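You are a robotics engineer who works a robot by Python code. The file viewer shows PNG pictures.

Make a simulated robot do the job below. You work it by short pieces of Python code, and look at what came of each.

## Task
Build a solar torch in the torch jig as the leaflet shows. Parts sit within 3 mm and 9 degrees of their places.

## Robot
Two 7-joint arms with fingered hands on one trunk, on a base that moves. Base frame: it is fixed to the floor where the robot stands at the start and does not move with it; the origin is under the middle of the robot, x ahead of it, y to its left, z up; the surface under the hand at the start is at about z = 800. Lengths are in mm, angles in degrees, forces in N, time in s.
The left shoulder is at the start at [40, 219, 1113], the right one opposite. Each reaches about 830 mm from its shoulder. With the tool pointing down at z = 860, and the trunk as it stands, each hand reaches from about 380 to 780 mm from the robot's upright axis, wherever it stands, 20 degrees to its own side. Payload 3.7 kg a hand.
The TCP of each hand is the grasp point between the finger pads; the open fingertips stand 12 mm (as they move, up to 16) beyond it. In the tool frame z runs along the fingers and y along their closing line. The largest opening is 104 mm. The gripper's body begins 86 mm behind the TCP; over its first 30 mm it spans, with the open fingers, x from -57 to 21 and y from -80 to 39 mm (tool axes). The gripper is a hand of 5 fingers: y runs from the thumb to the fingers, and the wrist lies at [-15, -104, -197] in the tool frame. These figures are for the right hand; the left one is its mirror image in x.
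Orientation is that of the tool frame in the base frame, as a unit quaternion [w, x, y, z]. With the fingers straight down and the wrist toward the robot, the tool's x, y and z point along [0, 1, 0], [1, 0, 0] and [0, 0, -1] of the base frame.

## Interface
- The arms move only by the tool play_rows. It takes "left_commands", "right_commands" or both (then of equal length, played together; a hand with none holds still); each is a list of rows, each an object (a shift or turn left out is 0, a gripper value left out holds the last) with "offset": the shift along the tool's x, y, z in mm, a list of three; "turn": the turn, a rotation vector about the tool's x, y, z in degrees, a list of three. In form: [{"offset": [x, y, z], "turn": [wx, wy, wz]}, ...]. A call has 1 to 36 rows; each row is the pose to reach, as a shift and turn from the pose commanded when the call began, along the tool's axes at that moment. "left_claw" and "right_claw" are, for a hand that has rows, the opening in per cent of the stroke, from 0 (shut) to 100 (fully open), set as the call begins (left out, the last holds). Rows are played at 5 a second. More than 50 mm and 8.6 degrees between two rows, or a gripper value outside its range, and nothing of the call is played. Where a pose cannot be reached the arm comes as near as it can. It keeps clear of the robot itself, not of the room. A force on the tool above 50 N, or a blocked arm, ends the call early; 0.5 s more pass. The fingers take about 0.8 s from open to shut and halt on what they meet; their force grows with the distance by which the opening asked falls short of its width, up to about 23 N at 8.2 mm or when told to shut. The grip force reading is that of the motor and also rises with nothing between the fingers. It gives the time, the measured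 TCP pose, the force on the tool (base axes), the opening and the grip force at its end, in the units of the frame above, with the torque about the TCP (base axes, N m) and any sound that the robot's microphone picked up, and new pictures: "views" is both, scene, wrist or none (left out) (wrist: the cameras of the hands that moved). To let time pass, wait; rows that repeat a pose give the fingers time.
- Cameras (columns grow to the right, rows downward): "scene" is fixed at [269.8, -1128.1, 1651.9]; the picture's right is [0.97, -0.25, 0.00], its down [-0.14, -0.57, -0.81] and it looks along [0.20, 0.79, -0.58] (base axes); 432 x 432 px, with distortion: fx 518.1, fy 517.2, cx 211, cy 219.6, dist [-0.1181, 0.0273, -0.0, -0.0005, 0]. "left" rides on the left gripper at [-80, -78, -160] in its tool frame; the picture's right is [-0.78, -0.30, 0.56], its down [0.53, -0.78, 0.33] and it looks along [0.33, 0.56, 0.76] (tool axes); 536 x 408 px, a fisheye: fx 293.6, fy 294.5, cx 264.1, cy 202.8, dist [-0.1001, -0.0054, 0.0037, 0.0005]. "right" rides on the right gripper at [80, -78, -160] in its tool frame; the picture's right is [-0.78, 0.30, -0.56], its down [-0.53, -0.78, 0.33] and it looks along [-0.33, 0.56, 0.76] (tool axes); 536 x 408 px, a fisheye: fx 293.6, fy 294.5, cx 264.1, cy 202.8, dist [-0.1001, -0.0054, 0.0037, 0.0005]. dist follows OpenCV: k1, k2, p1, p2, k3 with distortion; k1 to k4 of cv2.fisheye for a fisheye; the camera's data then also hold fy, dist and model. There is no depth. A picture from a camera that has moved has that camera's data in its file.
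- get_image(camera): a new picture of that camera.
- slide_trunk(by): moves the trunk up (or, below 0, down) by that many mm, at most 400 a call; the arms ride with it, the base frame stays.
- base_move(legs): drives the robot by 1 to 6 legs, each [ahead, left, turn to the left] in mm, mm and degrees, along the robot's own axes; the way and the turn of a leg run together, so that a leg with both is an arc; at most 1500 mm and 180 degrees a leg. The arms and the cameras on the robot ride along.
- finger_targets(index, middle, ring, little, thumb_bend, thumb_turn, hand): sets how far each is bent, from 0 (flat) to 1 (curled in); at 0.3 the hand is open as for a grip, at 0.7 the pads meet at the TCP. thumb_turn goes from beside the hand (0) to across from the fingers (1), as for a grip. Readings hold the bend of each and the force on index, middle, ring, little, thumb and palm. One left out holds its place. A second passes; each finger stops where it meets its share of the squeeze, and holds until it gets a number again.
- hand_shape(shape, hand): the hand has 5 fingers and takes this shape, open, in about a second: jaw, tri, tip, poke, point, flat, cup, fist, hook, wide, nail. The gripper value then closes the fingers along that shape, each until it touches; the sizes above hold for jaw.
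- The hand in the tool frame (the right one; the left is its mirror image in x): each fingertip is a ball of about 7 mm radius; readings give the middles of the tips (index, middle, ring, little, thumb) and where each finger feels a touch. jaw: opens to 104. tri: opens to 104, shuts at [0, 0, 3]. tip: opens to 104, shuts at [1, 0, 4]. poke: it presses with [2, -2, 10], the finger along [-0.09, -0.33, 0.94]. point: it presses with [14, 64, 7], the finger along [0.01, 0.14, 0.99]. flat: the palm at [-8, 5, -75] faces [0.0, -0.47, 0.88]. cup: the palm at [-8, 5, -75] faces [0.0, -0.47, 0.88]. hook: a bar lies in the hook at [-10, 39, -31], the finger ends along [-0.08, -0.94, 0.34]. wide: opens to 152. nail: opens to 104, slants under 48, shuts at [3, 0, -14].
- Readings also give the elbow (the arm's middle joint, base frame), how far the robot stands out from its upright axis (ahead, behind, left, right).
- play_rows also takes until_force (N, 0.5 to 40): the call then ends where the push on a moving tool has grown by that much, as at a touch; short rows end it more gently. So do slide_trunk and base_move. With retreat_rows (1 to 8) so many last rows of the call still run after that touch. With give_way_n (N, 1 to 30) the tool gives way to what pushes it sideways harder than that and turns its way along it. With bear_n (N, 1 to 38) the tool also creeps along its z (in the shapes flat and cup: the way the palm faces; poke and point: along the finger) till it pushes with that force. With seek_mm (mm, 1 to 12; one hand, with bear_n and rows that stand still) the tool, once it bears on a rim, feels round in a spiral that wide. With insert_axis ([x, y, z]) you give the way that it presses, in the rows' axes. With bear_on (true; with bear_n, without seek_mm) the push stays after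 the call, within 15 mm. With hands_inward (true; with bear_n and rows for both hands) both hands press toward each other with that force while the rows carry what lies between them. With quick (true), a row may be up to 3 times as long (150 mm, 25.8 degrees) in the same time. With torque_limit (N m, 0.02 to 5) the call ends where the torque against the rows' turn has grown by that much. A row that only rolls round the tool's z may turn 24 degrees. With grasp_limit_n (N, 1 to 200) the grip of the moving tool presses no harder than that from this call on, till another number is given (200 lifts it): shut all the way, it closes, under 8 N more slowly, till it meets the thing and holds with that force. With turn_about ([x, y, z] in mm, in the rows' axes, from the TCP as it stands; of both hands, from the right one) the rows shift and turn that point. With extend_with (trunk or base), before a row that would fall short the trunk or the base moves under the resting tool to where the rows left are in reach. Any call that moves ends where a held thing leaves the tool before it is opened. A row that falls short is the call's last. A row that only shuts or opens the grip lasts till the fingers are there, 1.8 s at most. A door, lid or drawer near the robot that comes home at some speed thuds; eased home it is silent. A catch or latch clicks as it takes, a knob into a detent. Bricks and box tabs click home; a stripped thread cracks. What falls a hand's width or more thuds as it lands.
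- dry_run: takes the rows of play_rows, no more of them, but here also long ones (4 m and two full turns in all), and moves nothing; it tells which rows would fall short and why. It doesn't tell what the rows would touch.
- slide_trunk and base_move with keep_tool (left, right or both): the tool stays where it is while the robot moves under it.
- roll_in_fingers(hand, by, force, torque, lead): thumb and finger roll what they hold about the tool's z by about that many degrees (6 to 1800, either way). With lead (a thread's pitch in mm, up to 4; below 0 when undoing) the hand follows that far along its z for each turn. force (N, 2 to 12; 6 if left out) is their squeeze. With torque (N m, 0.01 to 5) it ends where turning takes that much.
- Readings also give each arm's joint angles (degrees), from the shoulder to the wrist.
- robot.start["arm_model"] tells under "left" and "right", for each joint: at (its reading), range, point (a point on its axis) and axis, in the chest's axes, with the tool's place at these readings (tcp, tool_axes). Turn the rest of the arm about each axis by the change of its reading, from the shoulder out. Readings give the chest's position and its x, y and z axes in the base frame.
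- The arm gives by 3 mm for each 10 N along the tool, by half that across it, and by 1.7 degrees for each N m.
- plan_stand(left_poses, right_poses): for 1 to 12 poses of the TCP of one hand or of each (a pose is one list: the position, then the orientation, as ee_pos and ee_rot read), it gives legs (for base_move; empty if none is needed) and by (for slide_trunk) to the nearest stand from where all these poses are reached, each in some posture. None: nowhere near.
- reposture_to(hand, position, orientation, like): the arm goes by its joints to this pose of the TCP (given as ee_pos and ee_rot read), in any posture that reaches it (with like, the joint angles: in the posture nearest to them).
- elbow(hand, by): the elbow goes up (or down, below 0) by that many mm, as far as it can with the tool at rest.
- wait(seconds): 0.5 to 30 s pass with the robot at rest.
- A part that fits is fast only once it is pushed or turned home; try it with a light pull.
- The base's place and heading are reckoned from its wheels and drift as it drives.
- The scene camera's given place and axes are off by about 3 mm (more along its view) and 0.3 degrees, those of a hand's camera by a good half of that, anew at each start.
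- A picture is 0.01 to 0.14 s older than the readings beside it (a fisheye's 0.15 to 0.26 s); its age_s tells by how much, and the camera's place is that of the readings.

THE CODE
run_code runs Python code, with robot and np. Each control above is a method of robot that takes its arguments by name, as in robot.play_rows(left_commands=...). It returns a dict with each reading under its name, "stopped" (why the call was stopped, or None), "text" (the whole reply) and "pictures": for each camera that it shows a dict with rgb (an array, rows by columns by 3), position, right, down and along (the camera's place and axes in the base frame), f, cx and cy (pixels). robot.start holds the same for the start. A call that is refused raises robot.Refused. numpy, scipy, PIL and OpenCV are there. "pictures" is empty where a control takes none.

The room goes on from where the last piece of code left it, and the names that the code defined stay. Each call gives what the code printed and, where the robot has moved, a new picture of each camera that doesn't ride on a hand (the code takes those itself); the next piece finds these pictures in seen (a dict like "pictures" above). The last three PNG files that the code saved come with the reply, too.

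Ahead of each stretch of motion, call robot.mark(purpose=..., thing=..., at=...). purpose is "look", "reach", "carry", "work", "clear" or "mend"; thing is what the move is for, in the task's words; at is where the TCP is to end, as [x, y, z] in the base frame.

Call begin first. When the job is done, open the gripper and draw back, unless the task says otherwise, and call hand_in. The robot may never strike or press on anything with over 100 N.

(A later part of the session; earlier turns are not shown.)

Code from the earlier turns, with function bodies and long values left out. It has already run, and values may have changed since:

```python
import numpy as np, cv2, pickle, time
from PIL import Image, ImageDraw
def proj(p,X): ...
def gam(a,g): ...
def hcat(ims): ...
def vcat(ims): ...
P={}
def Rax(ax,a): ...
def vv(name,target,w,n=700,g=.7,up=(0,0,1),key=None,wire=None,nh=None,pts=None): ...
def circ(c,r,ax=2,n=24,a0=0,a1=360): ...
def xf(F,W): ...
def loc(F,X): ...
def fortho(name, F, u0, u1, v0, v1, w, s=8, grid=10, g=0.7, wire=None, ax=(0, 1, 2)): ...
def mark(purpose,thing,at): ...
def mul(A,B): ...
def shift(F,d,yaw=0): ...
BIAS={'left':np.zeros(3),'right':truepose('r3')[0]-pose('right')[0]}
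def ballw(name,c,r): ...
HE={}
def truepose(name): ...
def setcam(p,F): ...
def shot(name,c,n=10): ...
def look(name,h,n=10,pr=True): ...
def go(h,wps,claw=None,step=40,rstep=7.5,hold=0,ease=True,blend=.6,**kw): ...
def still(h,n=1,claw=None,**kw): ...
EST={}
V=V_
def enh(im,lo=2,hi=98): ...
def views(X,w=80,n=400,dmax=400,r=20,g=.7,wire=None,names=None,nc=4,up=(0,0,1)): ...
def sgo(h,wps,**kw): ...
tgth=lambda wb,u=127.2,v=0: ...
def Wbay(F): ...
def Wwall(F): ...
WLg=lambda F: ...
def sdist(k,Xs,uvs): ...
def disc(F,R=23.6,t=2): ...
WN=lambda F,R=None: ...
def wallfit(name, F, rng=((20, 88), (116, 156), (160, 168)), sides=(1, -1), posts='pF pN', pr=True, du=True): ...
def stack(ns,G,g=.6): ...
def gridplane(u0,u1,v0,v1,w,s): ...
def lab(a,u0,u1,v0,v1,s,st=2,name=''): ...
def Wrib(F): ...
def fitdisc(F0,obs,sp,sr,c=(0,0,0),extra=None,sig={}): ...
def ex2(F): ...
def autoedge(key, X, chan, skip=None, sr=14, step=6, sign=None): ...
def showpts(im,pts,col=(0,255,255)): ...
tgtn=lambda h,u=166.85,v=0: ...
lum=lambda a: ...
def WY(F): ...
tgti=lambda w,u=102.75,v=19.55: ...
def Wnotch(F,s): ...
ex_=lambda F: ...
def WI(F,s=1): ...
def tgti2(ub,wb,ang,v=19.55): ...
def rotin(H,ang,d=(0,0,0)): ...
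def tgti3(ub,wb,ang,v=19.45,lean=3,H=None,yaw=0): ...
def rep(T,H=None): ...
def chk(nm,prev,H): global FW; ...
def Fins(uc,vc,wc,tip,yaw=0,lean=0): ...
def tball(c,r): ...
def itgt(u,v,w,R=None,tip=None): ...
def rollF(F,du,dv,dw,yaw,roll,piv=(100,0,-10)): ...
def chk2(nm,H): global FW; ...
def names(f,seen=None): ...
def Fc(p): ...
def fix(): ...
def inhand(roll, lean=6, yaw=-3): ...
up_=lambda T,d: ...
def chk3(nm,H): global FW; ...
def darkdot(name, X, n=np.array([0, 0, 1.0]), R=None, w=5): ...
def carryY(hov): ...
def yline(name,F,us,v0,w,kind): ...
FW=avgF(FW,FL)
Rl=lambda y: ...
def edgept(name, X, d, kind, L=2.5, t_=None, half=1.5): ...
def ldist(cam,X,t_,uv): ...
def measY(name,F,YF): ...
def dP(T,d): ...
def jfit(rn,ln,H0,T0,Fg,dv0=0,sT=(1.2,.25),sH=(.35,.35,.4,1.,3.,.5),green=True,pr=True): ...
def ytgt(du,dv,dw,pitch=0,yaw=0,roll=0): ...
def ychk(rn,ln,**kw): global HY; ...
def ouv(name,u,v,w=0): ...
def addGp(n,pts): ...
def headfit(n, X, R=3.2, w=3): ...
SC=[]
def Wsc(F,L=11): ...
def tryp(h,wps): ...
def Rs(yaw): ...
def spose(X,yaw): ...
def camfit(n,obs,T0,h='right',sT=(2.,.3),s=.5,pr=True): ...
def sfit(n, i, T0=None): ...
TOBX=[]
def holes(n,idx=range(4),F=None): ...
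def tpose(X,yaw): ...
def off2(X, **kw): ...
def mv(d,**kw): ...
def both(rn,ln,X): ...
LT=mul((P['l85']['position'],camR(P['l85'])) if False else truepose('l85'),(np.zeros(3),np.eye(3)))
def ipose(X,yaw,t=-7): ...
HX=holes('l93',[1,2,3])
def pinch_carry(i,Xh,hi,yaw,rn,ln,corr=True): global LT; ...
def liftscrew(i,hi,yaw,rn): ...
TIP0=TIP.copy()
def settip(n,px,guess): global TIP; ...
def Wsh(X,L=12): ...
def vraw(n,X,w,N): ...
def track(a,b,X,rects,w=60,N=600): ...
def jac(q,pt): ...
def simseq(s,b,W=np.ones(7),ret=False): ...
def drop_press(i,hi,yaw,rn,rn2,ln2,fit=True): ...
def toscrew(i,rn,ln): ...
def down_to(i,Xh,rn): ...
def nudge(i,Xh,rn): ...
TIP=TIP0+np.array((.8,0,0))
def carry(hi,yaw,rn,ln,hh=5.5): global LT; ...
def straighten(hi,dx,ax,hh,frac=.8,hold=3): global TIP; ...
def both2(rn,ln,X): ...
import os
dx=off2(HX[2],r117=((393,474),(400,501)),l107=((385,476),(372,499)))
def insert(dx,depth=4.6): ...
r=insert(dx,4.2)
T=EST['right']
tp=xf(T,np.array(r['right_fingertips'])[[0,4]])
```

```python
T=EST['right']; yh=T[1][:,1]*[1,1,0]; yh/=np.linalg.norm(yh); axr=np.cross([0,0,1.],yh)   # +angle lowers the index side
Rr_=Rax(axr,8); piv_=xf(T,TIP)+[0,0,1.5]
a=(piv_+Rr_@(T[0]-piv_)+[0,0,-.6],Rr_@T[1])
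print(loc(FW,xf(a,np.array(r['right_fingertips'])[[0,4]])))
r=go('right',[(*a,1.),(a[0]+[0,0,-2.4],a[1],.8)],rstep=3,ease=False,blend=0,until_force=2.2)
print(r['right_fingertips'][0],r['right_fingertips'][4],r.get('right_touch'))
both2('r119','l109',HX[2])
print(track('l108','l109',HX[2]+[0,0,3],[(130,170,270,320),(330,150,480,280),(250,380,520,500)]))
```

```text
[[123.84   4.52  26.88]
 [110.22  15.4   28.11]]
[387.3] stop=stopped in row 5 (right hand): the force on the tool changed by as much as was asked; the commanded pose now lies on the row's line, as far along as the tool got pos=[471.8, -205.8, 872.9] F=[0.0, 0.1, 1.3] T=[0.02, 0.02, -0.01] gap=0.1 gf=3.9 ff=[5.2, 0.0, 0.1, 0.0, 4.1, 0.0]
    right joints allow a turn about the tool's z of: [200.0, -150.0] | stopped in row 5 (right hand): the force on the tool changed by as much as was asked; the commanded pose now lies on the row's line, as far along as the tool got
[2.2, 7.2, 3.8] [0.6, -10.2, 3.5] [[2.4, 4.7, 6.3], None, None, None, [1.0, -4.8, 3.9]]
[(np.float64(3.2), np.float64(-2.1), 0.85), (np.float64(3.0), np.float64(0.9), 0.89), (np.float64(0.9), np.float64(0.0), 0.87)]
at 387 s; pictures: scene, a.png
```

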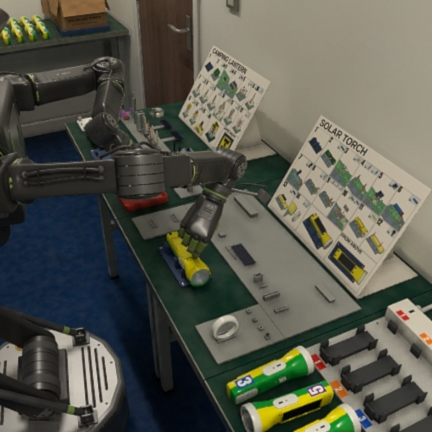

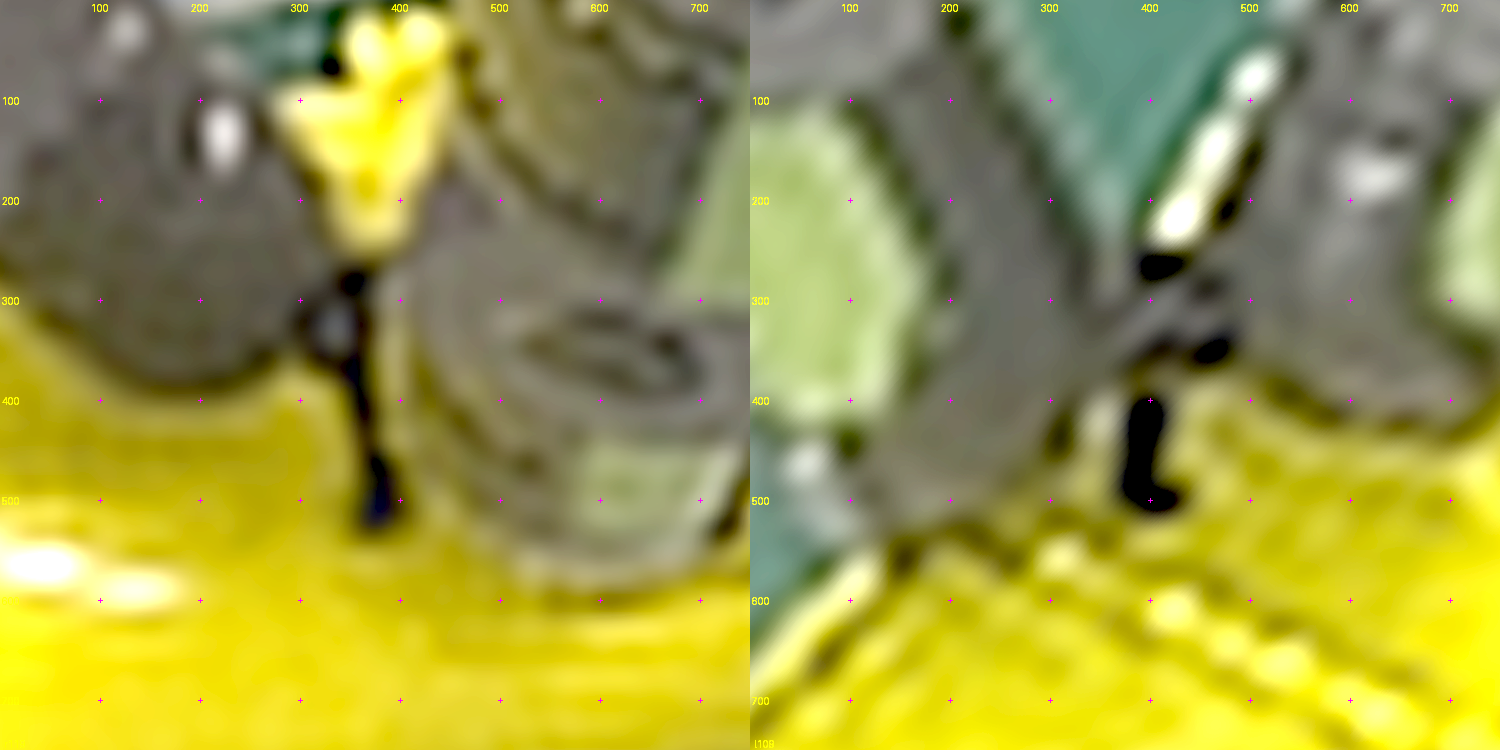

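```python
drop_press(2,2,-112,'r120','r121','l110')
```

```text
[388.8] stop=None pos=[472.2, -205.6, 873.3] F=[1.7, 1.5, 2.1] T=[-0.04, -0.04, 0.03] gap=18.3 gf=0.0 ff=[2.6, 0.0, 0.1, 0.0, 0.1, 0.0]
    right joints allow a turn about the tool's z of: [200.0, -150.0]
   tips [-0.8, 16.1, 4.5] [0.1, -14.9, 2.9] touch [[1.9, 17.0, 12.2], None, None, None, None] meanF [0.4, 0.89, 1.03]
r120 8 before 2.27 after 0.52 [-0.14  1.76 -0.59 -0.1   0.09  0.11]
  true [ 470.32 -207.65  874.11] bias [-1.88 -2.05  0.81] yaw -122.4 bolts 2
head [119.65   7.79  17.9 ] 55.0950519920939
Traceback (most recent call last):
  File "code351", line 1, in <module>
    drop_press(2,2,-112,'r120','r121','l110')
    ~~~~~~~~~~^^^^^^^^^^^^^^^^^^^^^^^^^^^^^^^
  File "code340", line 7, in drop_press
    if sc<20 or np.linalg.norm(Xh-HX[hi]-[0,0,1.1])>3.2: raise RuntimeError('check the head')
                                                         ^^^^^^^^^^^^^^^^^^^^^^^^^^^^^^^^^^^^
RuntimeError: check the head
at 389 s; pictures: scene, b.png
```

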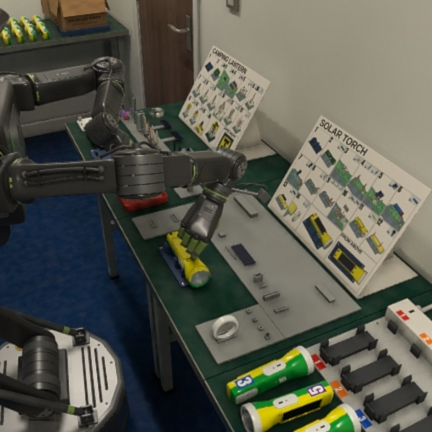

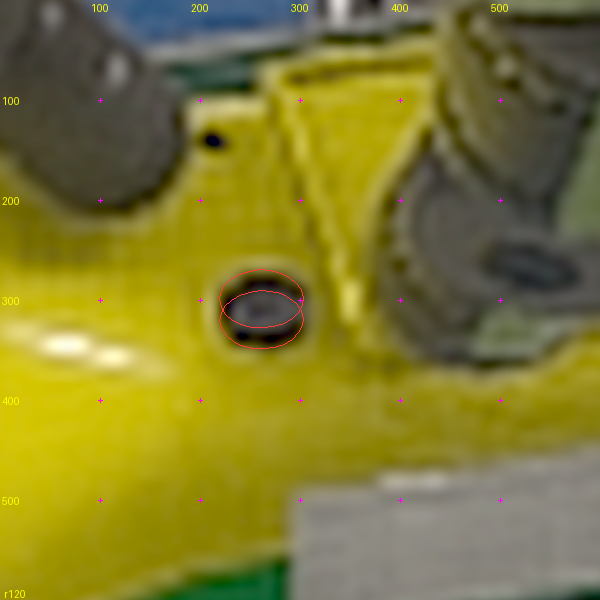

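```python
def press(i,Xh,yaw,rn2,ln2):
    T=EST['right']; top=Xh+[0,0,1.1+7.3]
    mark('work','screw %d'%(i+1),ipose(top,yaw)[0])
    r=sgo('right',[(T[0]+[0,0,7],T[1]),ipose(top+[0,0,3],yaw)],step=8,blend=.4)
    r=still('right',6,bear_n=7,insert_axis=list(EST['right'][1].T@np.array((0,0,-1.))))
    both(rn2,ln2,Xh)
    hcat([vv(n,Xh+[0,0,4],60,600,0.6,key='w'+n,wire=[circ(Xh,3.2)]) for n in(rn2,ln2)]).save('a.png')
Xh=xf(FW,(119.65,7.8,17.9))
press(2,Xh,-112,'r121','l110')
```

```text
4 rows: every row is in reach
right fingertips at the last pose, as now bent (base frame): [[471.0, -209.0, 871.0], [487.0, -201.0, 923.0], [476.0, -195.0, 937.0], [469.0, -192.0, 948.0], [483.0, -181.0, 875.0]]
[390.1] stop=None pos=[477.8, -196.3, 875.4] F=[0.1, 0.0, -0.8] T=[0.01, 0.0, 0.0] gap=14.4 gf=0.1 ff=[0.2, 0.0, 0.0, 0.0, 0.1, 0.0]
    right joints allow a turn about the tool's z of: [40.0, -140.0]
[391.5] stop=None pos=[477.6, -196.5, 875.1] F=[-0.6, -1.7, 6.5] T=[-0.05, 0.08, 0.03] gap=17.5 gf=0.0 ff=[6.8, 0.1, 0.1, 0.0, 0.0, 0.0]
    right joints allow a turn about the tool's z of: [40.0, -140.0] | heard: snap
   tips [-0.8, 13.9, 4.0] [0.1, -14.9, 2.9] touch [[2.6, 16.1, 11.3], None, None, None, None] meanF [-0.54, -0.6, 5.95]
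at 392 s; pictures: scene, a.png
```

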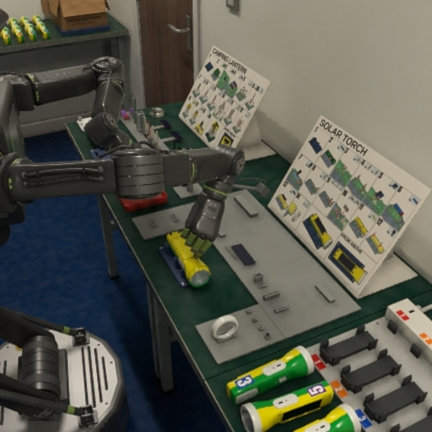

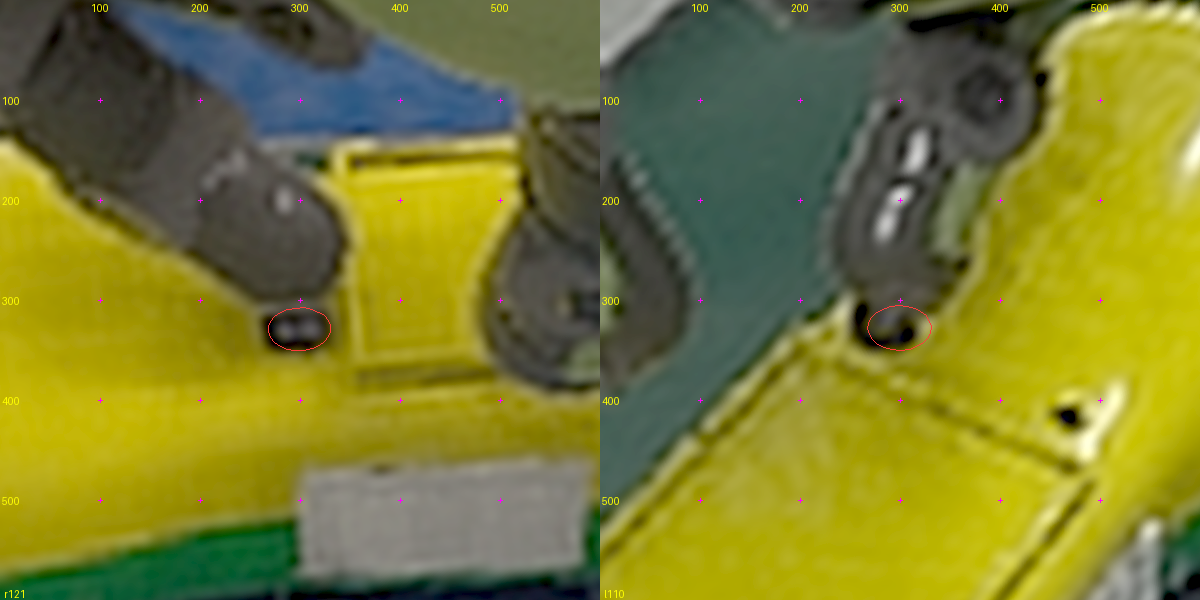

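```python
hcat([Image.fromarray(gam(P[n]['rgb'],.7)).resize((804,612),Image.LANCZOS) for n in('r112','r119')]).save('a.png')
Fq_=(np.array((570.8,-443.,830.)),FW[1])
vcat([hcat([fortho(n,Fq_,-40,140,-150,100,w_,3,20,0.7) for n in ('r60','r14','l55')]) for w_ in (0,)]).save('b.png')
print(views((560,-515,835),200,450,dmax=420,r=30).save('c.png'))
```

```text
[('r68', [543.0, -160.0, 1038.0])]
None
at 392 s; pictures: a.png, b.png, c.png
```

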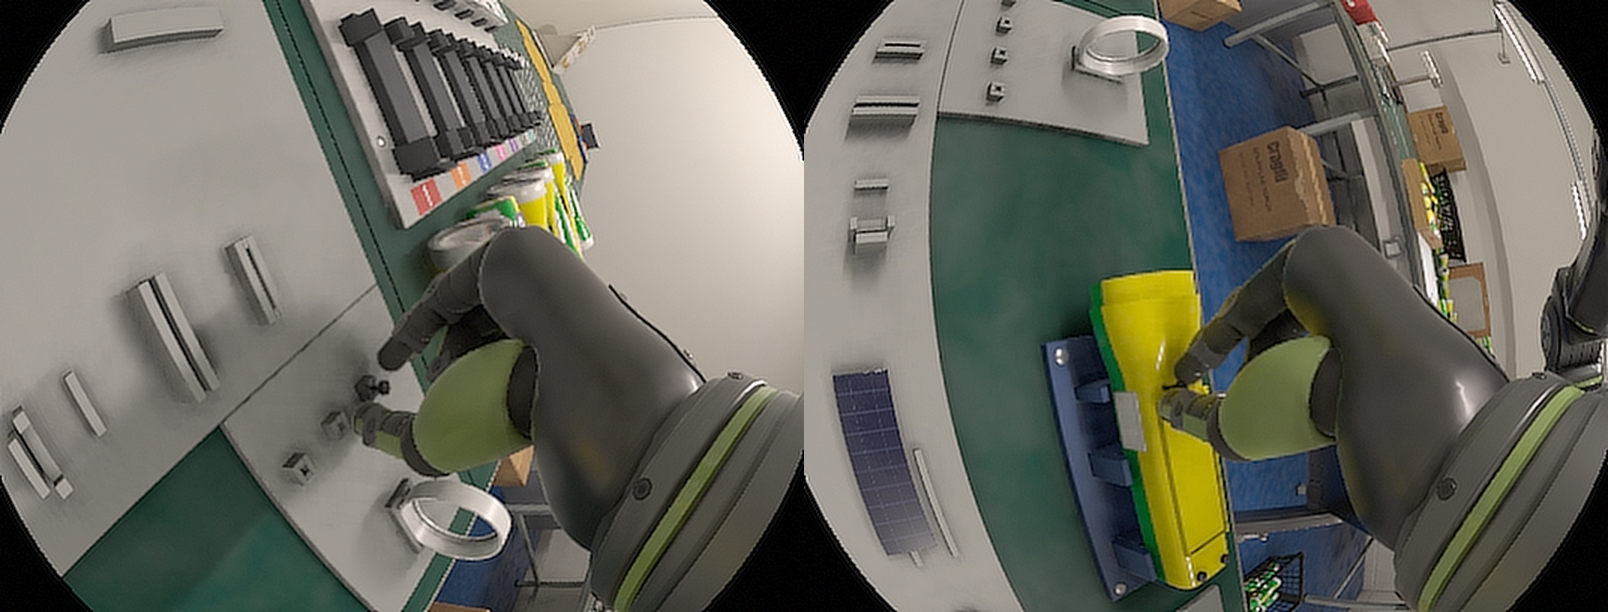

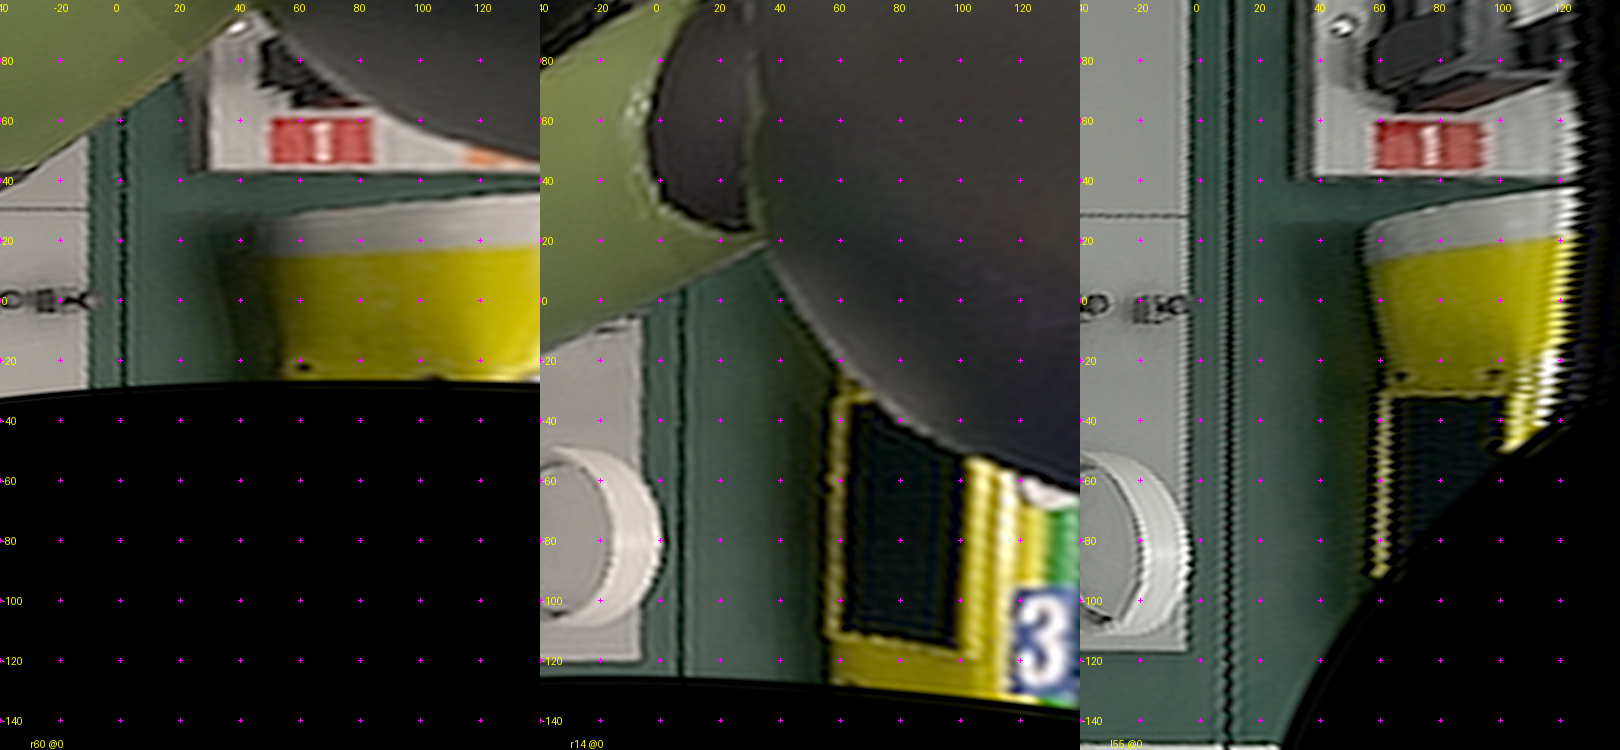

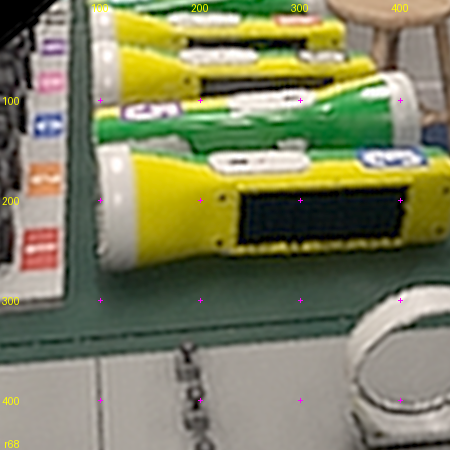

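```python
EST['right']=(EST['right'][0]+[0,0,-1.2],EST['right'][1])
def toscrew(i,rn,ln):
    T=EST['right']
    mark('reach','screw %d'%(i+1),spose(SC[i]+[0,0,.6],-55)[0])
    up1=T[0]+[5,-3,22]; 
    wps=[(up1,T[1]),(np.array((548,-335,897.)),Rs(-70)),spose(SC[i]+[0,6,34],-55),spose(SC[i]+[0,0,12],-55)]
    r=sgo('right',wps,claw=16,step=30,hold=3)
    T,Xh=sfit(rn,i)
    look(ln,'left',pr=False)
    hcat([vv(rn,SC[i],50,700,0.6,wire=Wsc((SC[i],np.eye(3)),12)),vv(ln,xf(FW,(60,0,15)),150,700,0.7)]).save('a.png'); return Xh
# more tray features for the pose fit at the last screw: the emptied blocks
for j in (0,1): 
    X=SC[j]*[1,1,0]+[0,0,813.5]; TOBX.append((X,proj(P['r86'],X)))
TOBX=[]
SC[3]=SC[3]+[0,-.6,0]
Xh=toscrew(3,'r122','l111')
HX.update(holes('l111',[3],shift(FW,(1.5,-1.5,0))))
```

```text
13 rows: every row is in reach
right fingertips at the last pose, as now bent (base frame): [[581.0, -453.0, 830.0], [579.0, -429.0, 880.0], [566.0, -434.0, 893.0], [558.0, -437.0, 904.0], [565.0, -429.0, 830.0]]
[395.2] stop=None pos=[574.4, -441.0, 832.1] F=[0.7, 0.1, -0.1] T=[-0.02, 0.0, -0.02] gap=16.5 gf=0.0 ff=[0.0, 0.0, 0.0, 0.1, 0.1, 0.0]
    right joints allow a turn about the tool's z of: [40.0, -60.0]
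r122 camfit [ 1.57  0.18 -2.08  0.06  0.01  0.15] res [ 0.8 -0.4 -0.3  0.3 -0.7 -0.2] sd [0.37 0.56 0.61]
n 3 head [-0.05 -0.42  0.  ] score 54 head-pinch (x,y,up) [-2.08 -0.38 -9.37]
  hole 3 [118.57 -12.69  16.8 ] 0.02
at 395 s; pictures: scene, a.png
```

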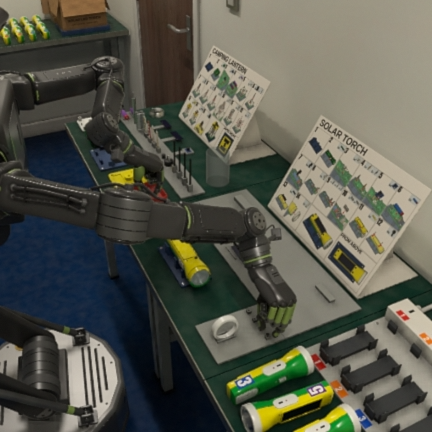

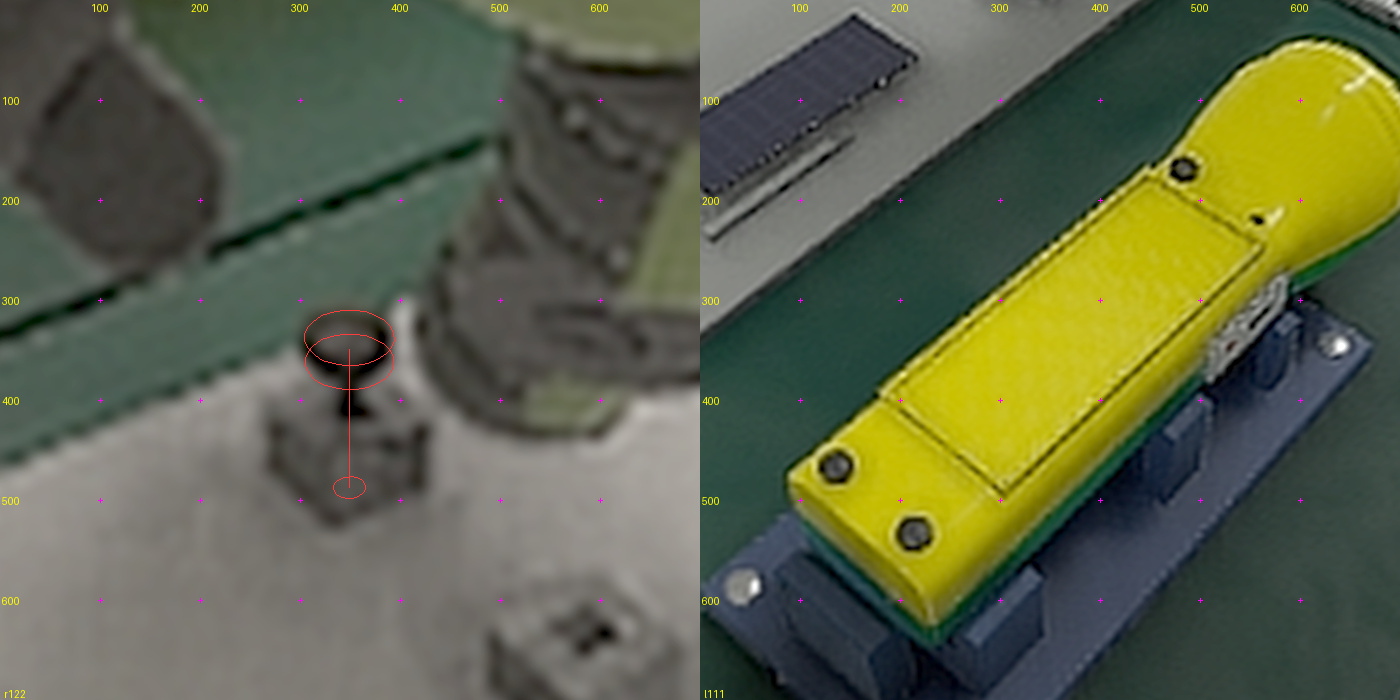

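```python
print(BIAS['right'])
Xh=down_to(3,Xh+[-.2,-.2,0.1],'r123'); print(BIAS['right'])
```

```text
[-0.67 -1.93  1.89]
3 rows: every row is in reach
right fingertips at the last pose, as now bent (base frame): [[581.0, -455.0, 821.0], [577.0, -430.0, 871.0], [564.0, -434.0, 884.0], [556.0, -438.0, 895.0], [562.0, -429.0, 821.0]]
[396.5] stop=None pos=[572.3, -440.2, 823.2] F=[-1.4, -0.2, -0.2] T=[0.0, -0.03, -0.02] gap=16.5 gf=0.0 ff=[0.1, 0.0, 0.1, 0.0, 0.0, 0.0]
    right joints allow a turn about the tool's z of: [40.0, -60.0]
r123 camfit [-0.79  0.05  0.81  0.07 -0.    0.19] res [ 0.7 -0.3 -0.1  0.4 -1.  -0.3] sd [0.39 0.51 0.54]
n 3 head [ 0.02 -0.92  0.  ] score 48 head-pinch (x,y,up) [ 0.33  1.22 -0.99]
[-1.4  -3.32  2.41]
at 397 s; pictures: scene, a.png
```

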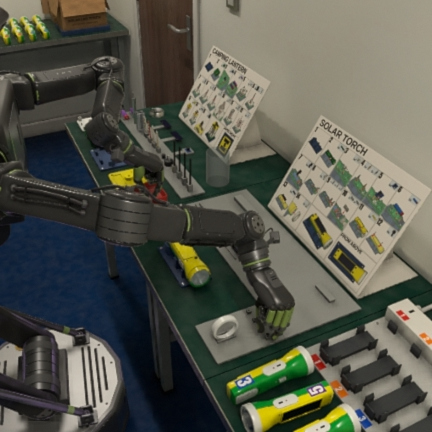

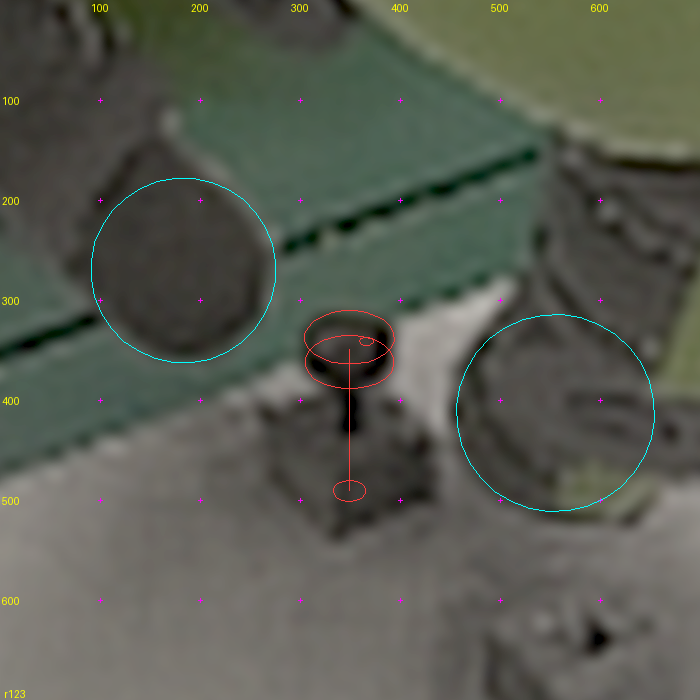

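```python
xh_=np.array((.82,.57,0))
Xh=nudge(3,Xh+0.4*xh_+[0,0,-.1],'r124'); print(BIAS['right'])
```

```text
[397.4] stop=None pos=[572.8, -442.6, 824.4] F=[0.5, -0.2, 0.6] T=[0.03, 0.02, 0.01] gap=16.5 gf=0.0 ff=[0.1, 0.0, 0.0, 0.0, 0.0, 0.0]
    right joints allow a turn about the tool's z of: [40.0, -60.0]
r124 camfit [ 0.12 -0.62  0.19  0.06 -0.02  0.01] res [ 0.5 -0.6 -0.1  1.3 -0.6 -0.3] sd [0.48 0.49 0.54]
n 3 head [ 0.63 -0.74  0.  ] score 47 head-pinch (x,y,up) [ 0.3  -0.26 -0.34]
[-0.41 -1.93  0.56]
at 397 s; pictures: scene, a.png
```

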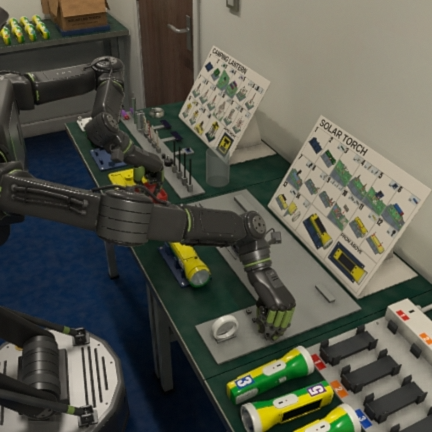

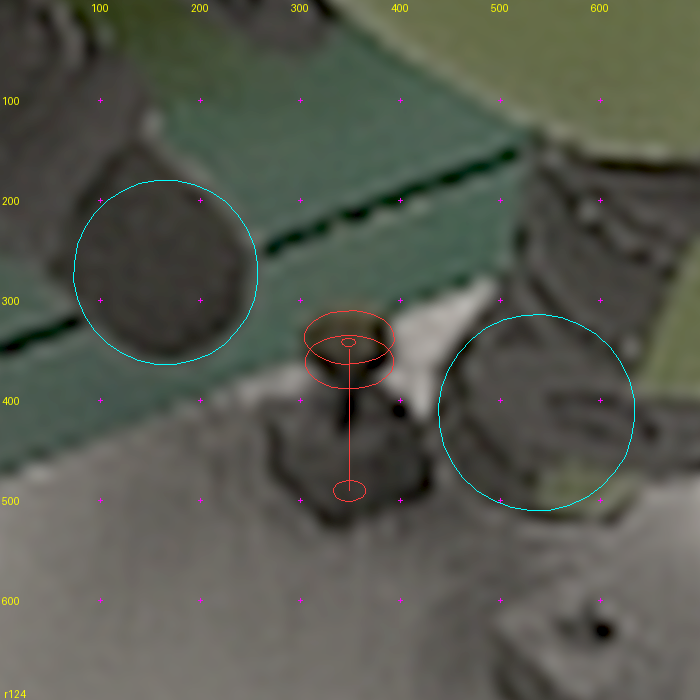

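```python
r=still('right',1,claw=0,grasp_limit_n=3.3)
TIP=TIP0+np.array((.6,0,0))
liftscrew(3,3,-122,'r125')
```

```text
[398.7] stop=None pos=[573.0, -442.6, 824.5] F=[1.3, 0.3, 1.1] T=[-0.02, -0.02, -0.02] gap=1.3 gf=3.1 ff=[3.5, 0.0, 0.0, 0.0, 2.5, 0.0]
    right joints allow a turn about the tool's z of: [40.0, -60.0]
   tips [1.1, 6.6, 4.7] [0.0, -9.1, 2.9] touch [[0.0, 1.9, 5.1], None, None, None, [-1.0, -4.7, 4.4]] meanF [0.18, -0.25, 0.17]
6 rows: every row is in reach
right fingertips at the last pose, as now bent (base frame): [[575.0, -444.0, 849.0], [577.0, -426.0, 904.0], [565.0, -430.0, 918.0], [557.0, -433.0, 927.0], [565.0, -430.0, 850.0]]
[400.2] stop=None pos=[571.9, -438.2, 854.0] F=[-0.5, 0.3, -0.4] T=[0.01, -0.02, 0.0] gap=1.3 gf=2.9 ff=[2.9, 0.1, 0.0, 0.1, 2.8, 0.0]
    right joints allow a turn about the tool's z of: [40.0, -60.0]
[2.2, 6.9, 4.7] [0.9, -11.0, 2.6] [[0.4, 2.7, 4.8], None, None, None, [-0.3, -5.0, 4.0]]
at 400 s; pictures: scene, a.png
```

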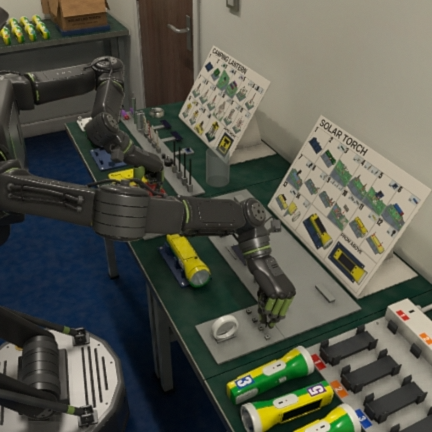

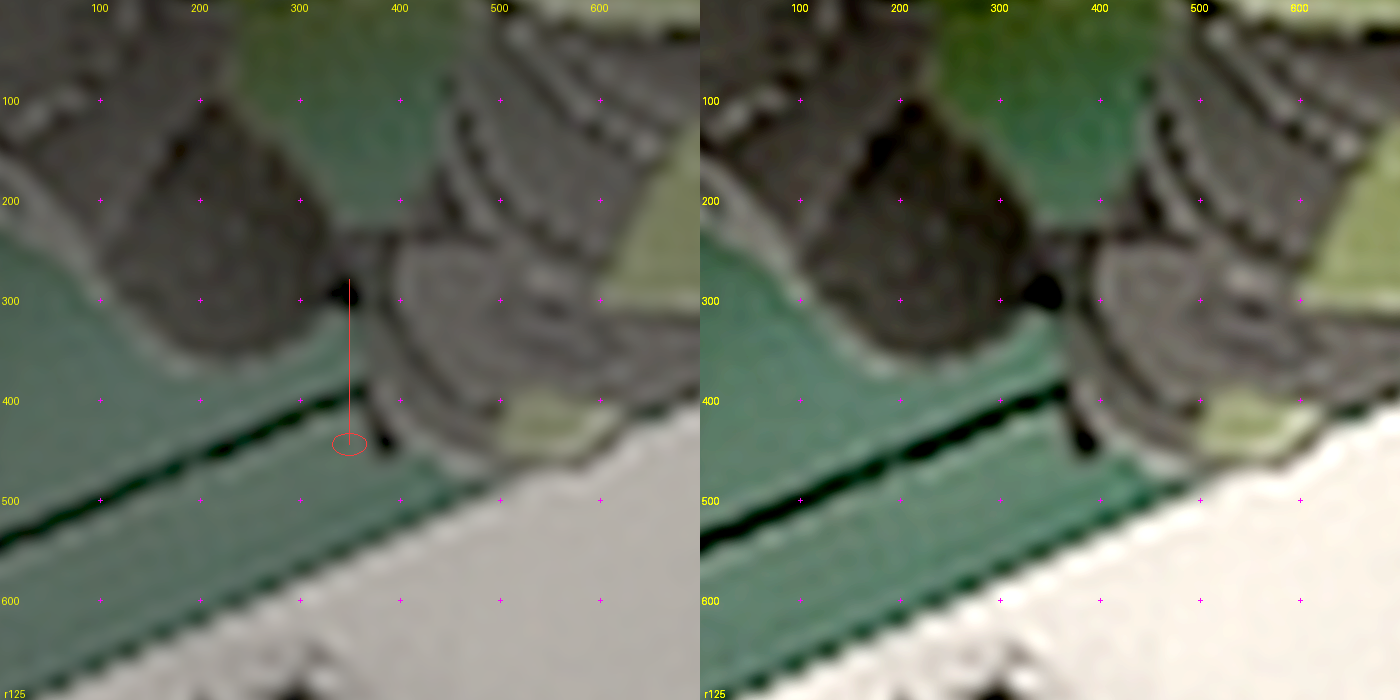

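```python
settip('r125',(387,447),TIP)
def carry(hi,yaw,rn,ln,hh=5.5):
    global LT
    hv_=tpose(HX[hi]+[0,0,hh],yaw)
    wps=[(np.array((555,-365,890.)),Rs(-55+(yaw+55)*.2),30),(np.array((505,-280,905.)),Rs(-55+(yaw+55)*.62),30),(hv_[0]+[3,-4,22],hv_[1],30),(hv_[0]+[0,0,9],hv_[1],9),(*hv_,5)]
    r=sgo('right',wps,step=30,hold=3,blend=.4)
    print(r['right_fingertips'][0],r['right_fingertips'][4],r.get('right_touch'))
    shot(rn,'right'); P[rn]=setcam(P[rn],mul(EST['right'],HE['right'])); look(ln,'left',pr=False); LT=truepose(ln)
    hcat([enh(vv(n,HX[hi]+[0,0,7],30,750,0.6),.5,97) for n in(rn,ln)]).save('a.png')
    hcat([vv(n,HX[hi]+[0,0,6],70,720,0.6,key='w'+n) for n in(rn,ln)]).save('b.png')
carry(3,-155,'r126','l112',6)
```

```text
TIP [ 3.61 -3.26 15.52]
19 rows: every row is in reach
right fingertips at the last pose, as now bent (base frame): [[444.0, -215.0, 874.0], [462.0, -220.0, 931.0], [459.0, -207.0, 945.0], [457.0, -200.0, 954.0], [460.0, -206.0, 876.0]]
[404.7] stop=None pos=[452.0, -211.1, 880.0] F=[-0.2, -0.2, -1.3] T=[-0.02, -0.01, -0.01] gap=1.3 gf=2.9 ff=[3.0, 0.0, 0.0, 0.1, 2.6, 0.1]
    right joints allow a turn about the tool's z of: [160.0, -180.0]
[2.2, 6.9, 4.7] [-0.1, -9.5, 2.1] [[0.3, 2.6, 5.4], None, None, None, [-0.8, -4.0, 3.6]]
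at 405 s; pictures: scene, a.png, b.png
```

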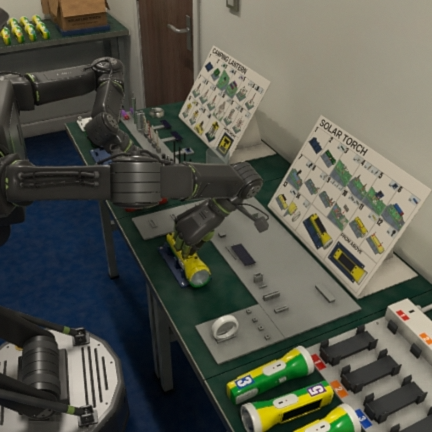

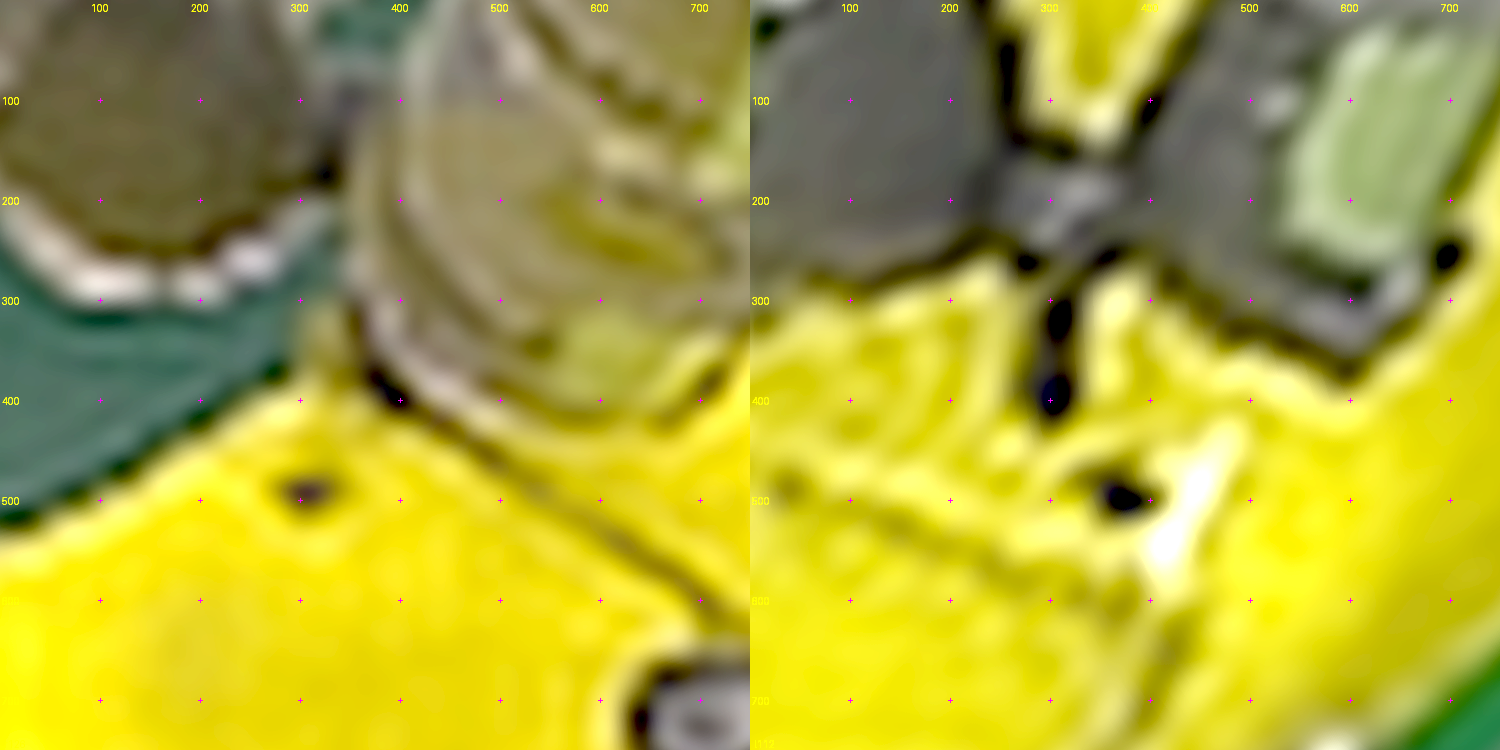

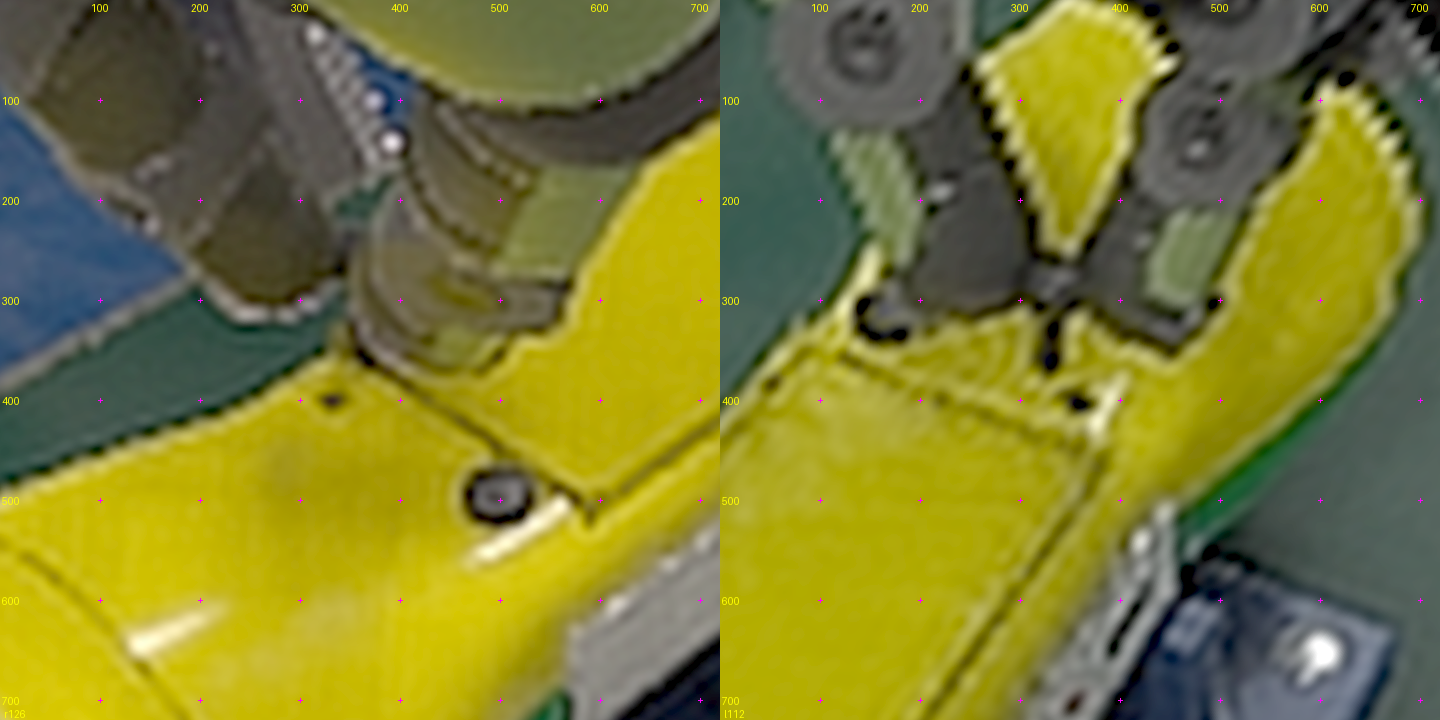

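```python
print(proj(V['r126'],xf(EST['right'],TIP)))
dx=off2(HX[3],r126=((384,390),(306,493)),l112=((304,400),(373,498)))
ax=off2(HX[3]+[0,0,12],r126=((358,125),(384,390)),l112=((320,200),(304,400))); ax/=np.linalg.norm(ax); print('lean',np.degrees(np.arccos(ax[2])))
r=mv(-dx+[0,0,3.2],step=4,hold=3)
both2('r127','l113',HX[3]); os.remove('b.png')
```

```text
[388.96 397.55]
tip-hole base [2.17 2.13 6.11] uvw [-1.68  2.53  6.11] res px [-5.1 -1.1 -5.1  1.3] sd [0.11 0.11 0.12]
tip-hole base [-1.36  0.13 12.18] uvw [-0.39 -1.31 12.18] res px [ 9.4  2.2  9.3 -2.4] sd [0.11 0.1  0.11]
lean 6.418811117209331
[406.0] stop=None pos=[448.8, -212.3, 877.1] F=[-0.3, 0.2, 0.3] T=[-0.02, 0.02, 0.04] gap=1.3 gf=2.6 ff=[2.9, 0.1, 0.1, 0.1, 2.7, 0.0]
    right joints allow a turn about the tool's z of: [160.0, -170.0]
at 406 s; pictures: scene, a.png
```

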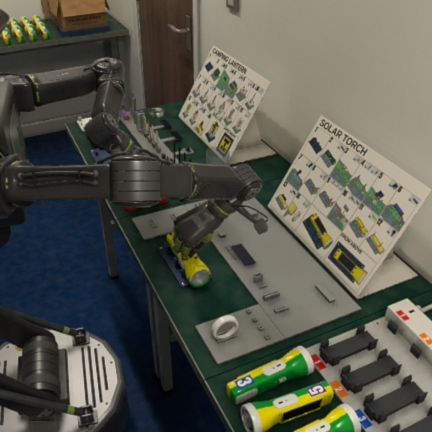

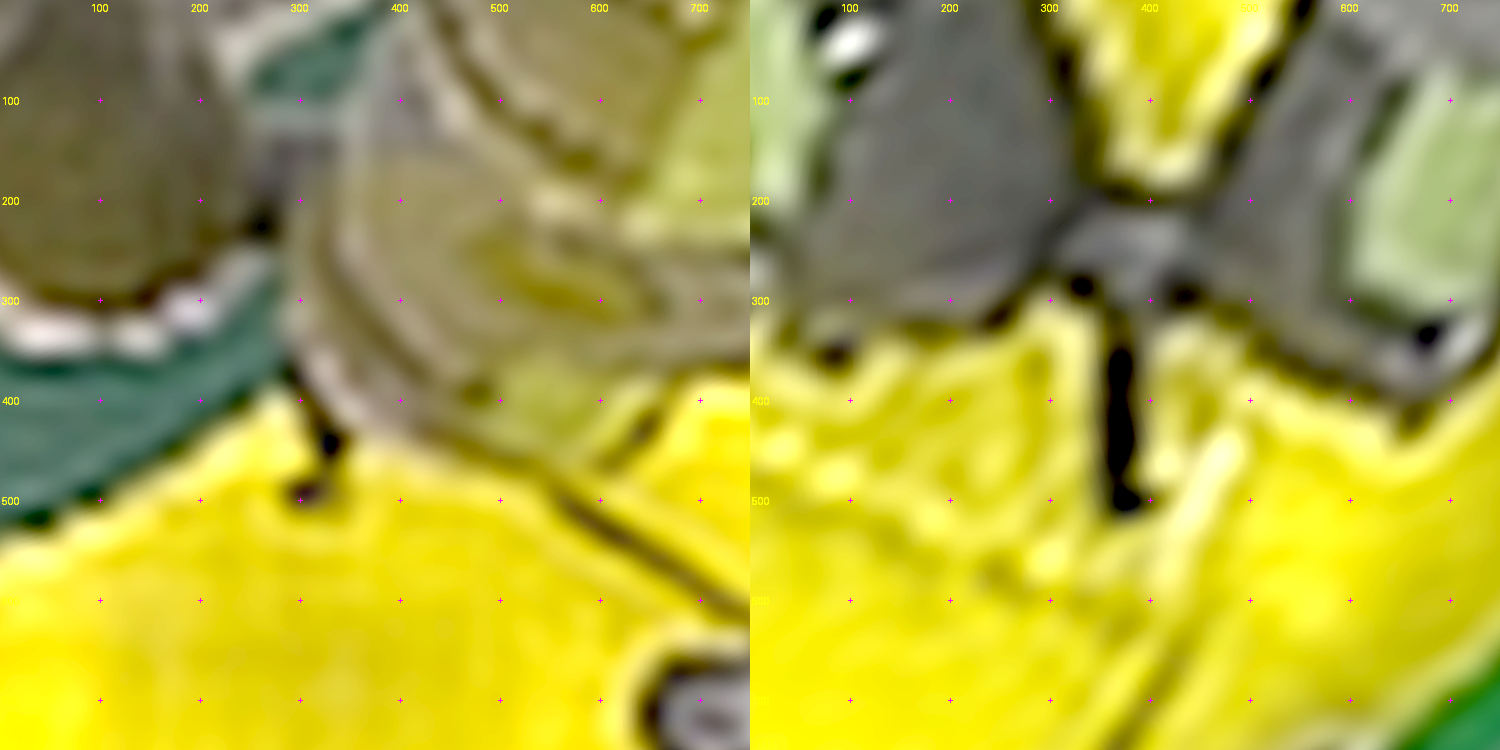

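```python
print(track('l112','l113',HX[3]+[0,0,3],[(130,130,260,270),(330,150,460,290),(150,380,400,500)]))
dx=off2(HX[3],r127=((330,445),(307,494)),l113=((370,441),(374,497)))
r=mv(-dx+[0,0,1.5],step=4,hold=3)
both2('r128','l114',HX[3])
print(track('l113','l114',HX[3]+[0,0,3],[(130,150,260,290),(350,170,480,310),(150,380,400,500)]))
hcat([enh(vv(n,HX[3]+[0,0,1],14,700,0.7,key='w'+n),0.5,99) for n in('r128','l114')]).save('b.png')
```

```text
[(np.float64(3.1), np.float64(1.8), 0.92), (np.float64(2.7), np.float64(1.8), 0.97), (np.float64(-0.2), np.float64(0.7), 0.86)]
tip-hole base [0.56 0.24 3.  ] uvw [-0.13  0.59  3.  ] res px [-10.5  -2.2 -10.4   2.5] sd [0.11 0.11 0.12]
[406.9] stop=None pos=[449.9, -213.0, 875.6] F=[0.5, 0.0, -0.5] T=[0.0, -0.02, 0.0] gap=1.3 gf=2.7 ff=[2.9, 0.0, 0.0, 0.0, 2.6, 0.1]
    right joints allow a turn about the tool's z of: [160.0, -170.0]
[(np.float64(0.2), np.float64(1.0), 0.83), (np.float64(0.3), np.float64(1.4), 0.95), (np.float64(0.3), np.float64(-0.6), 0.93)]
at 407 s; pictures: scene, a.png, b.png
```

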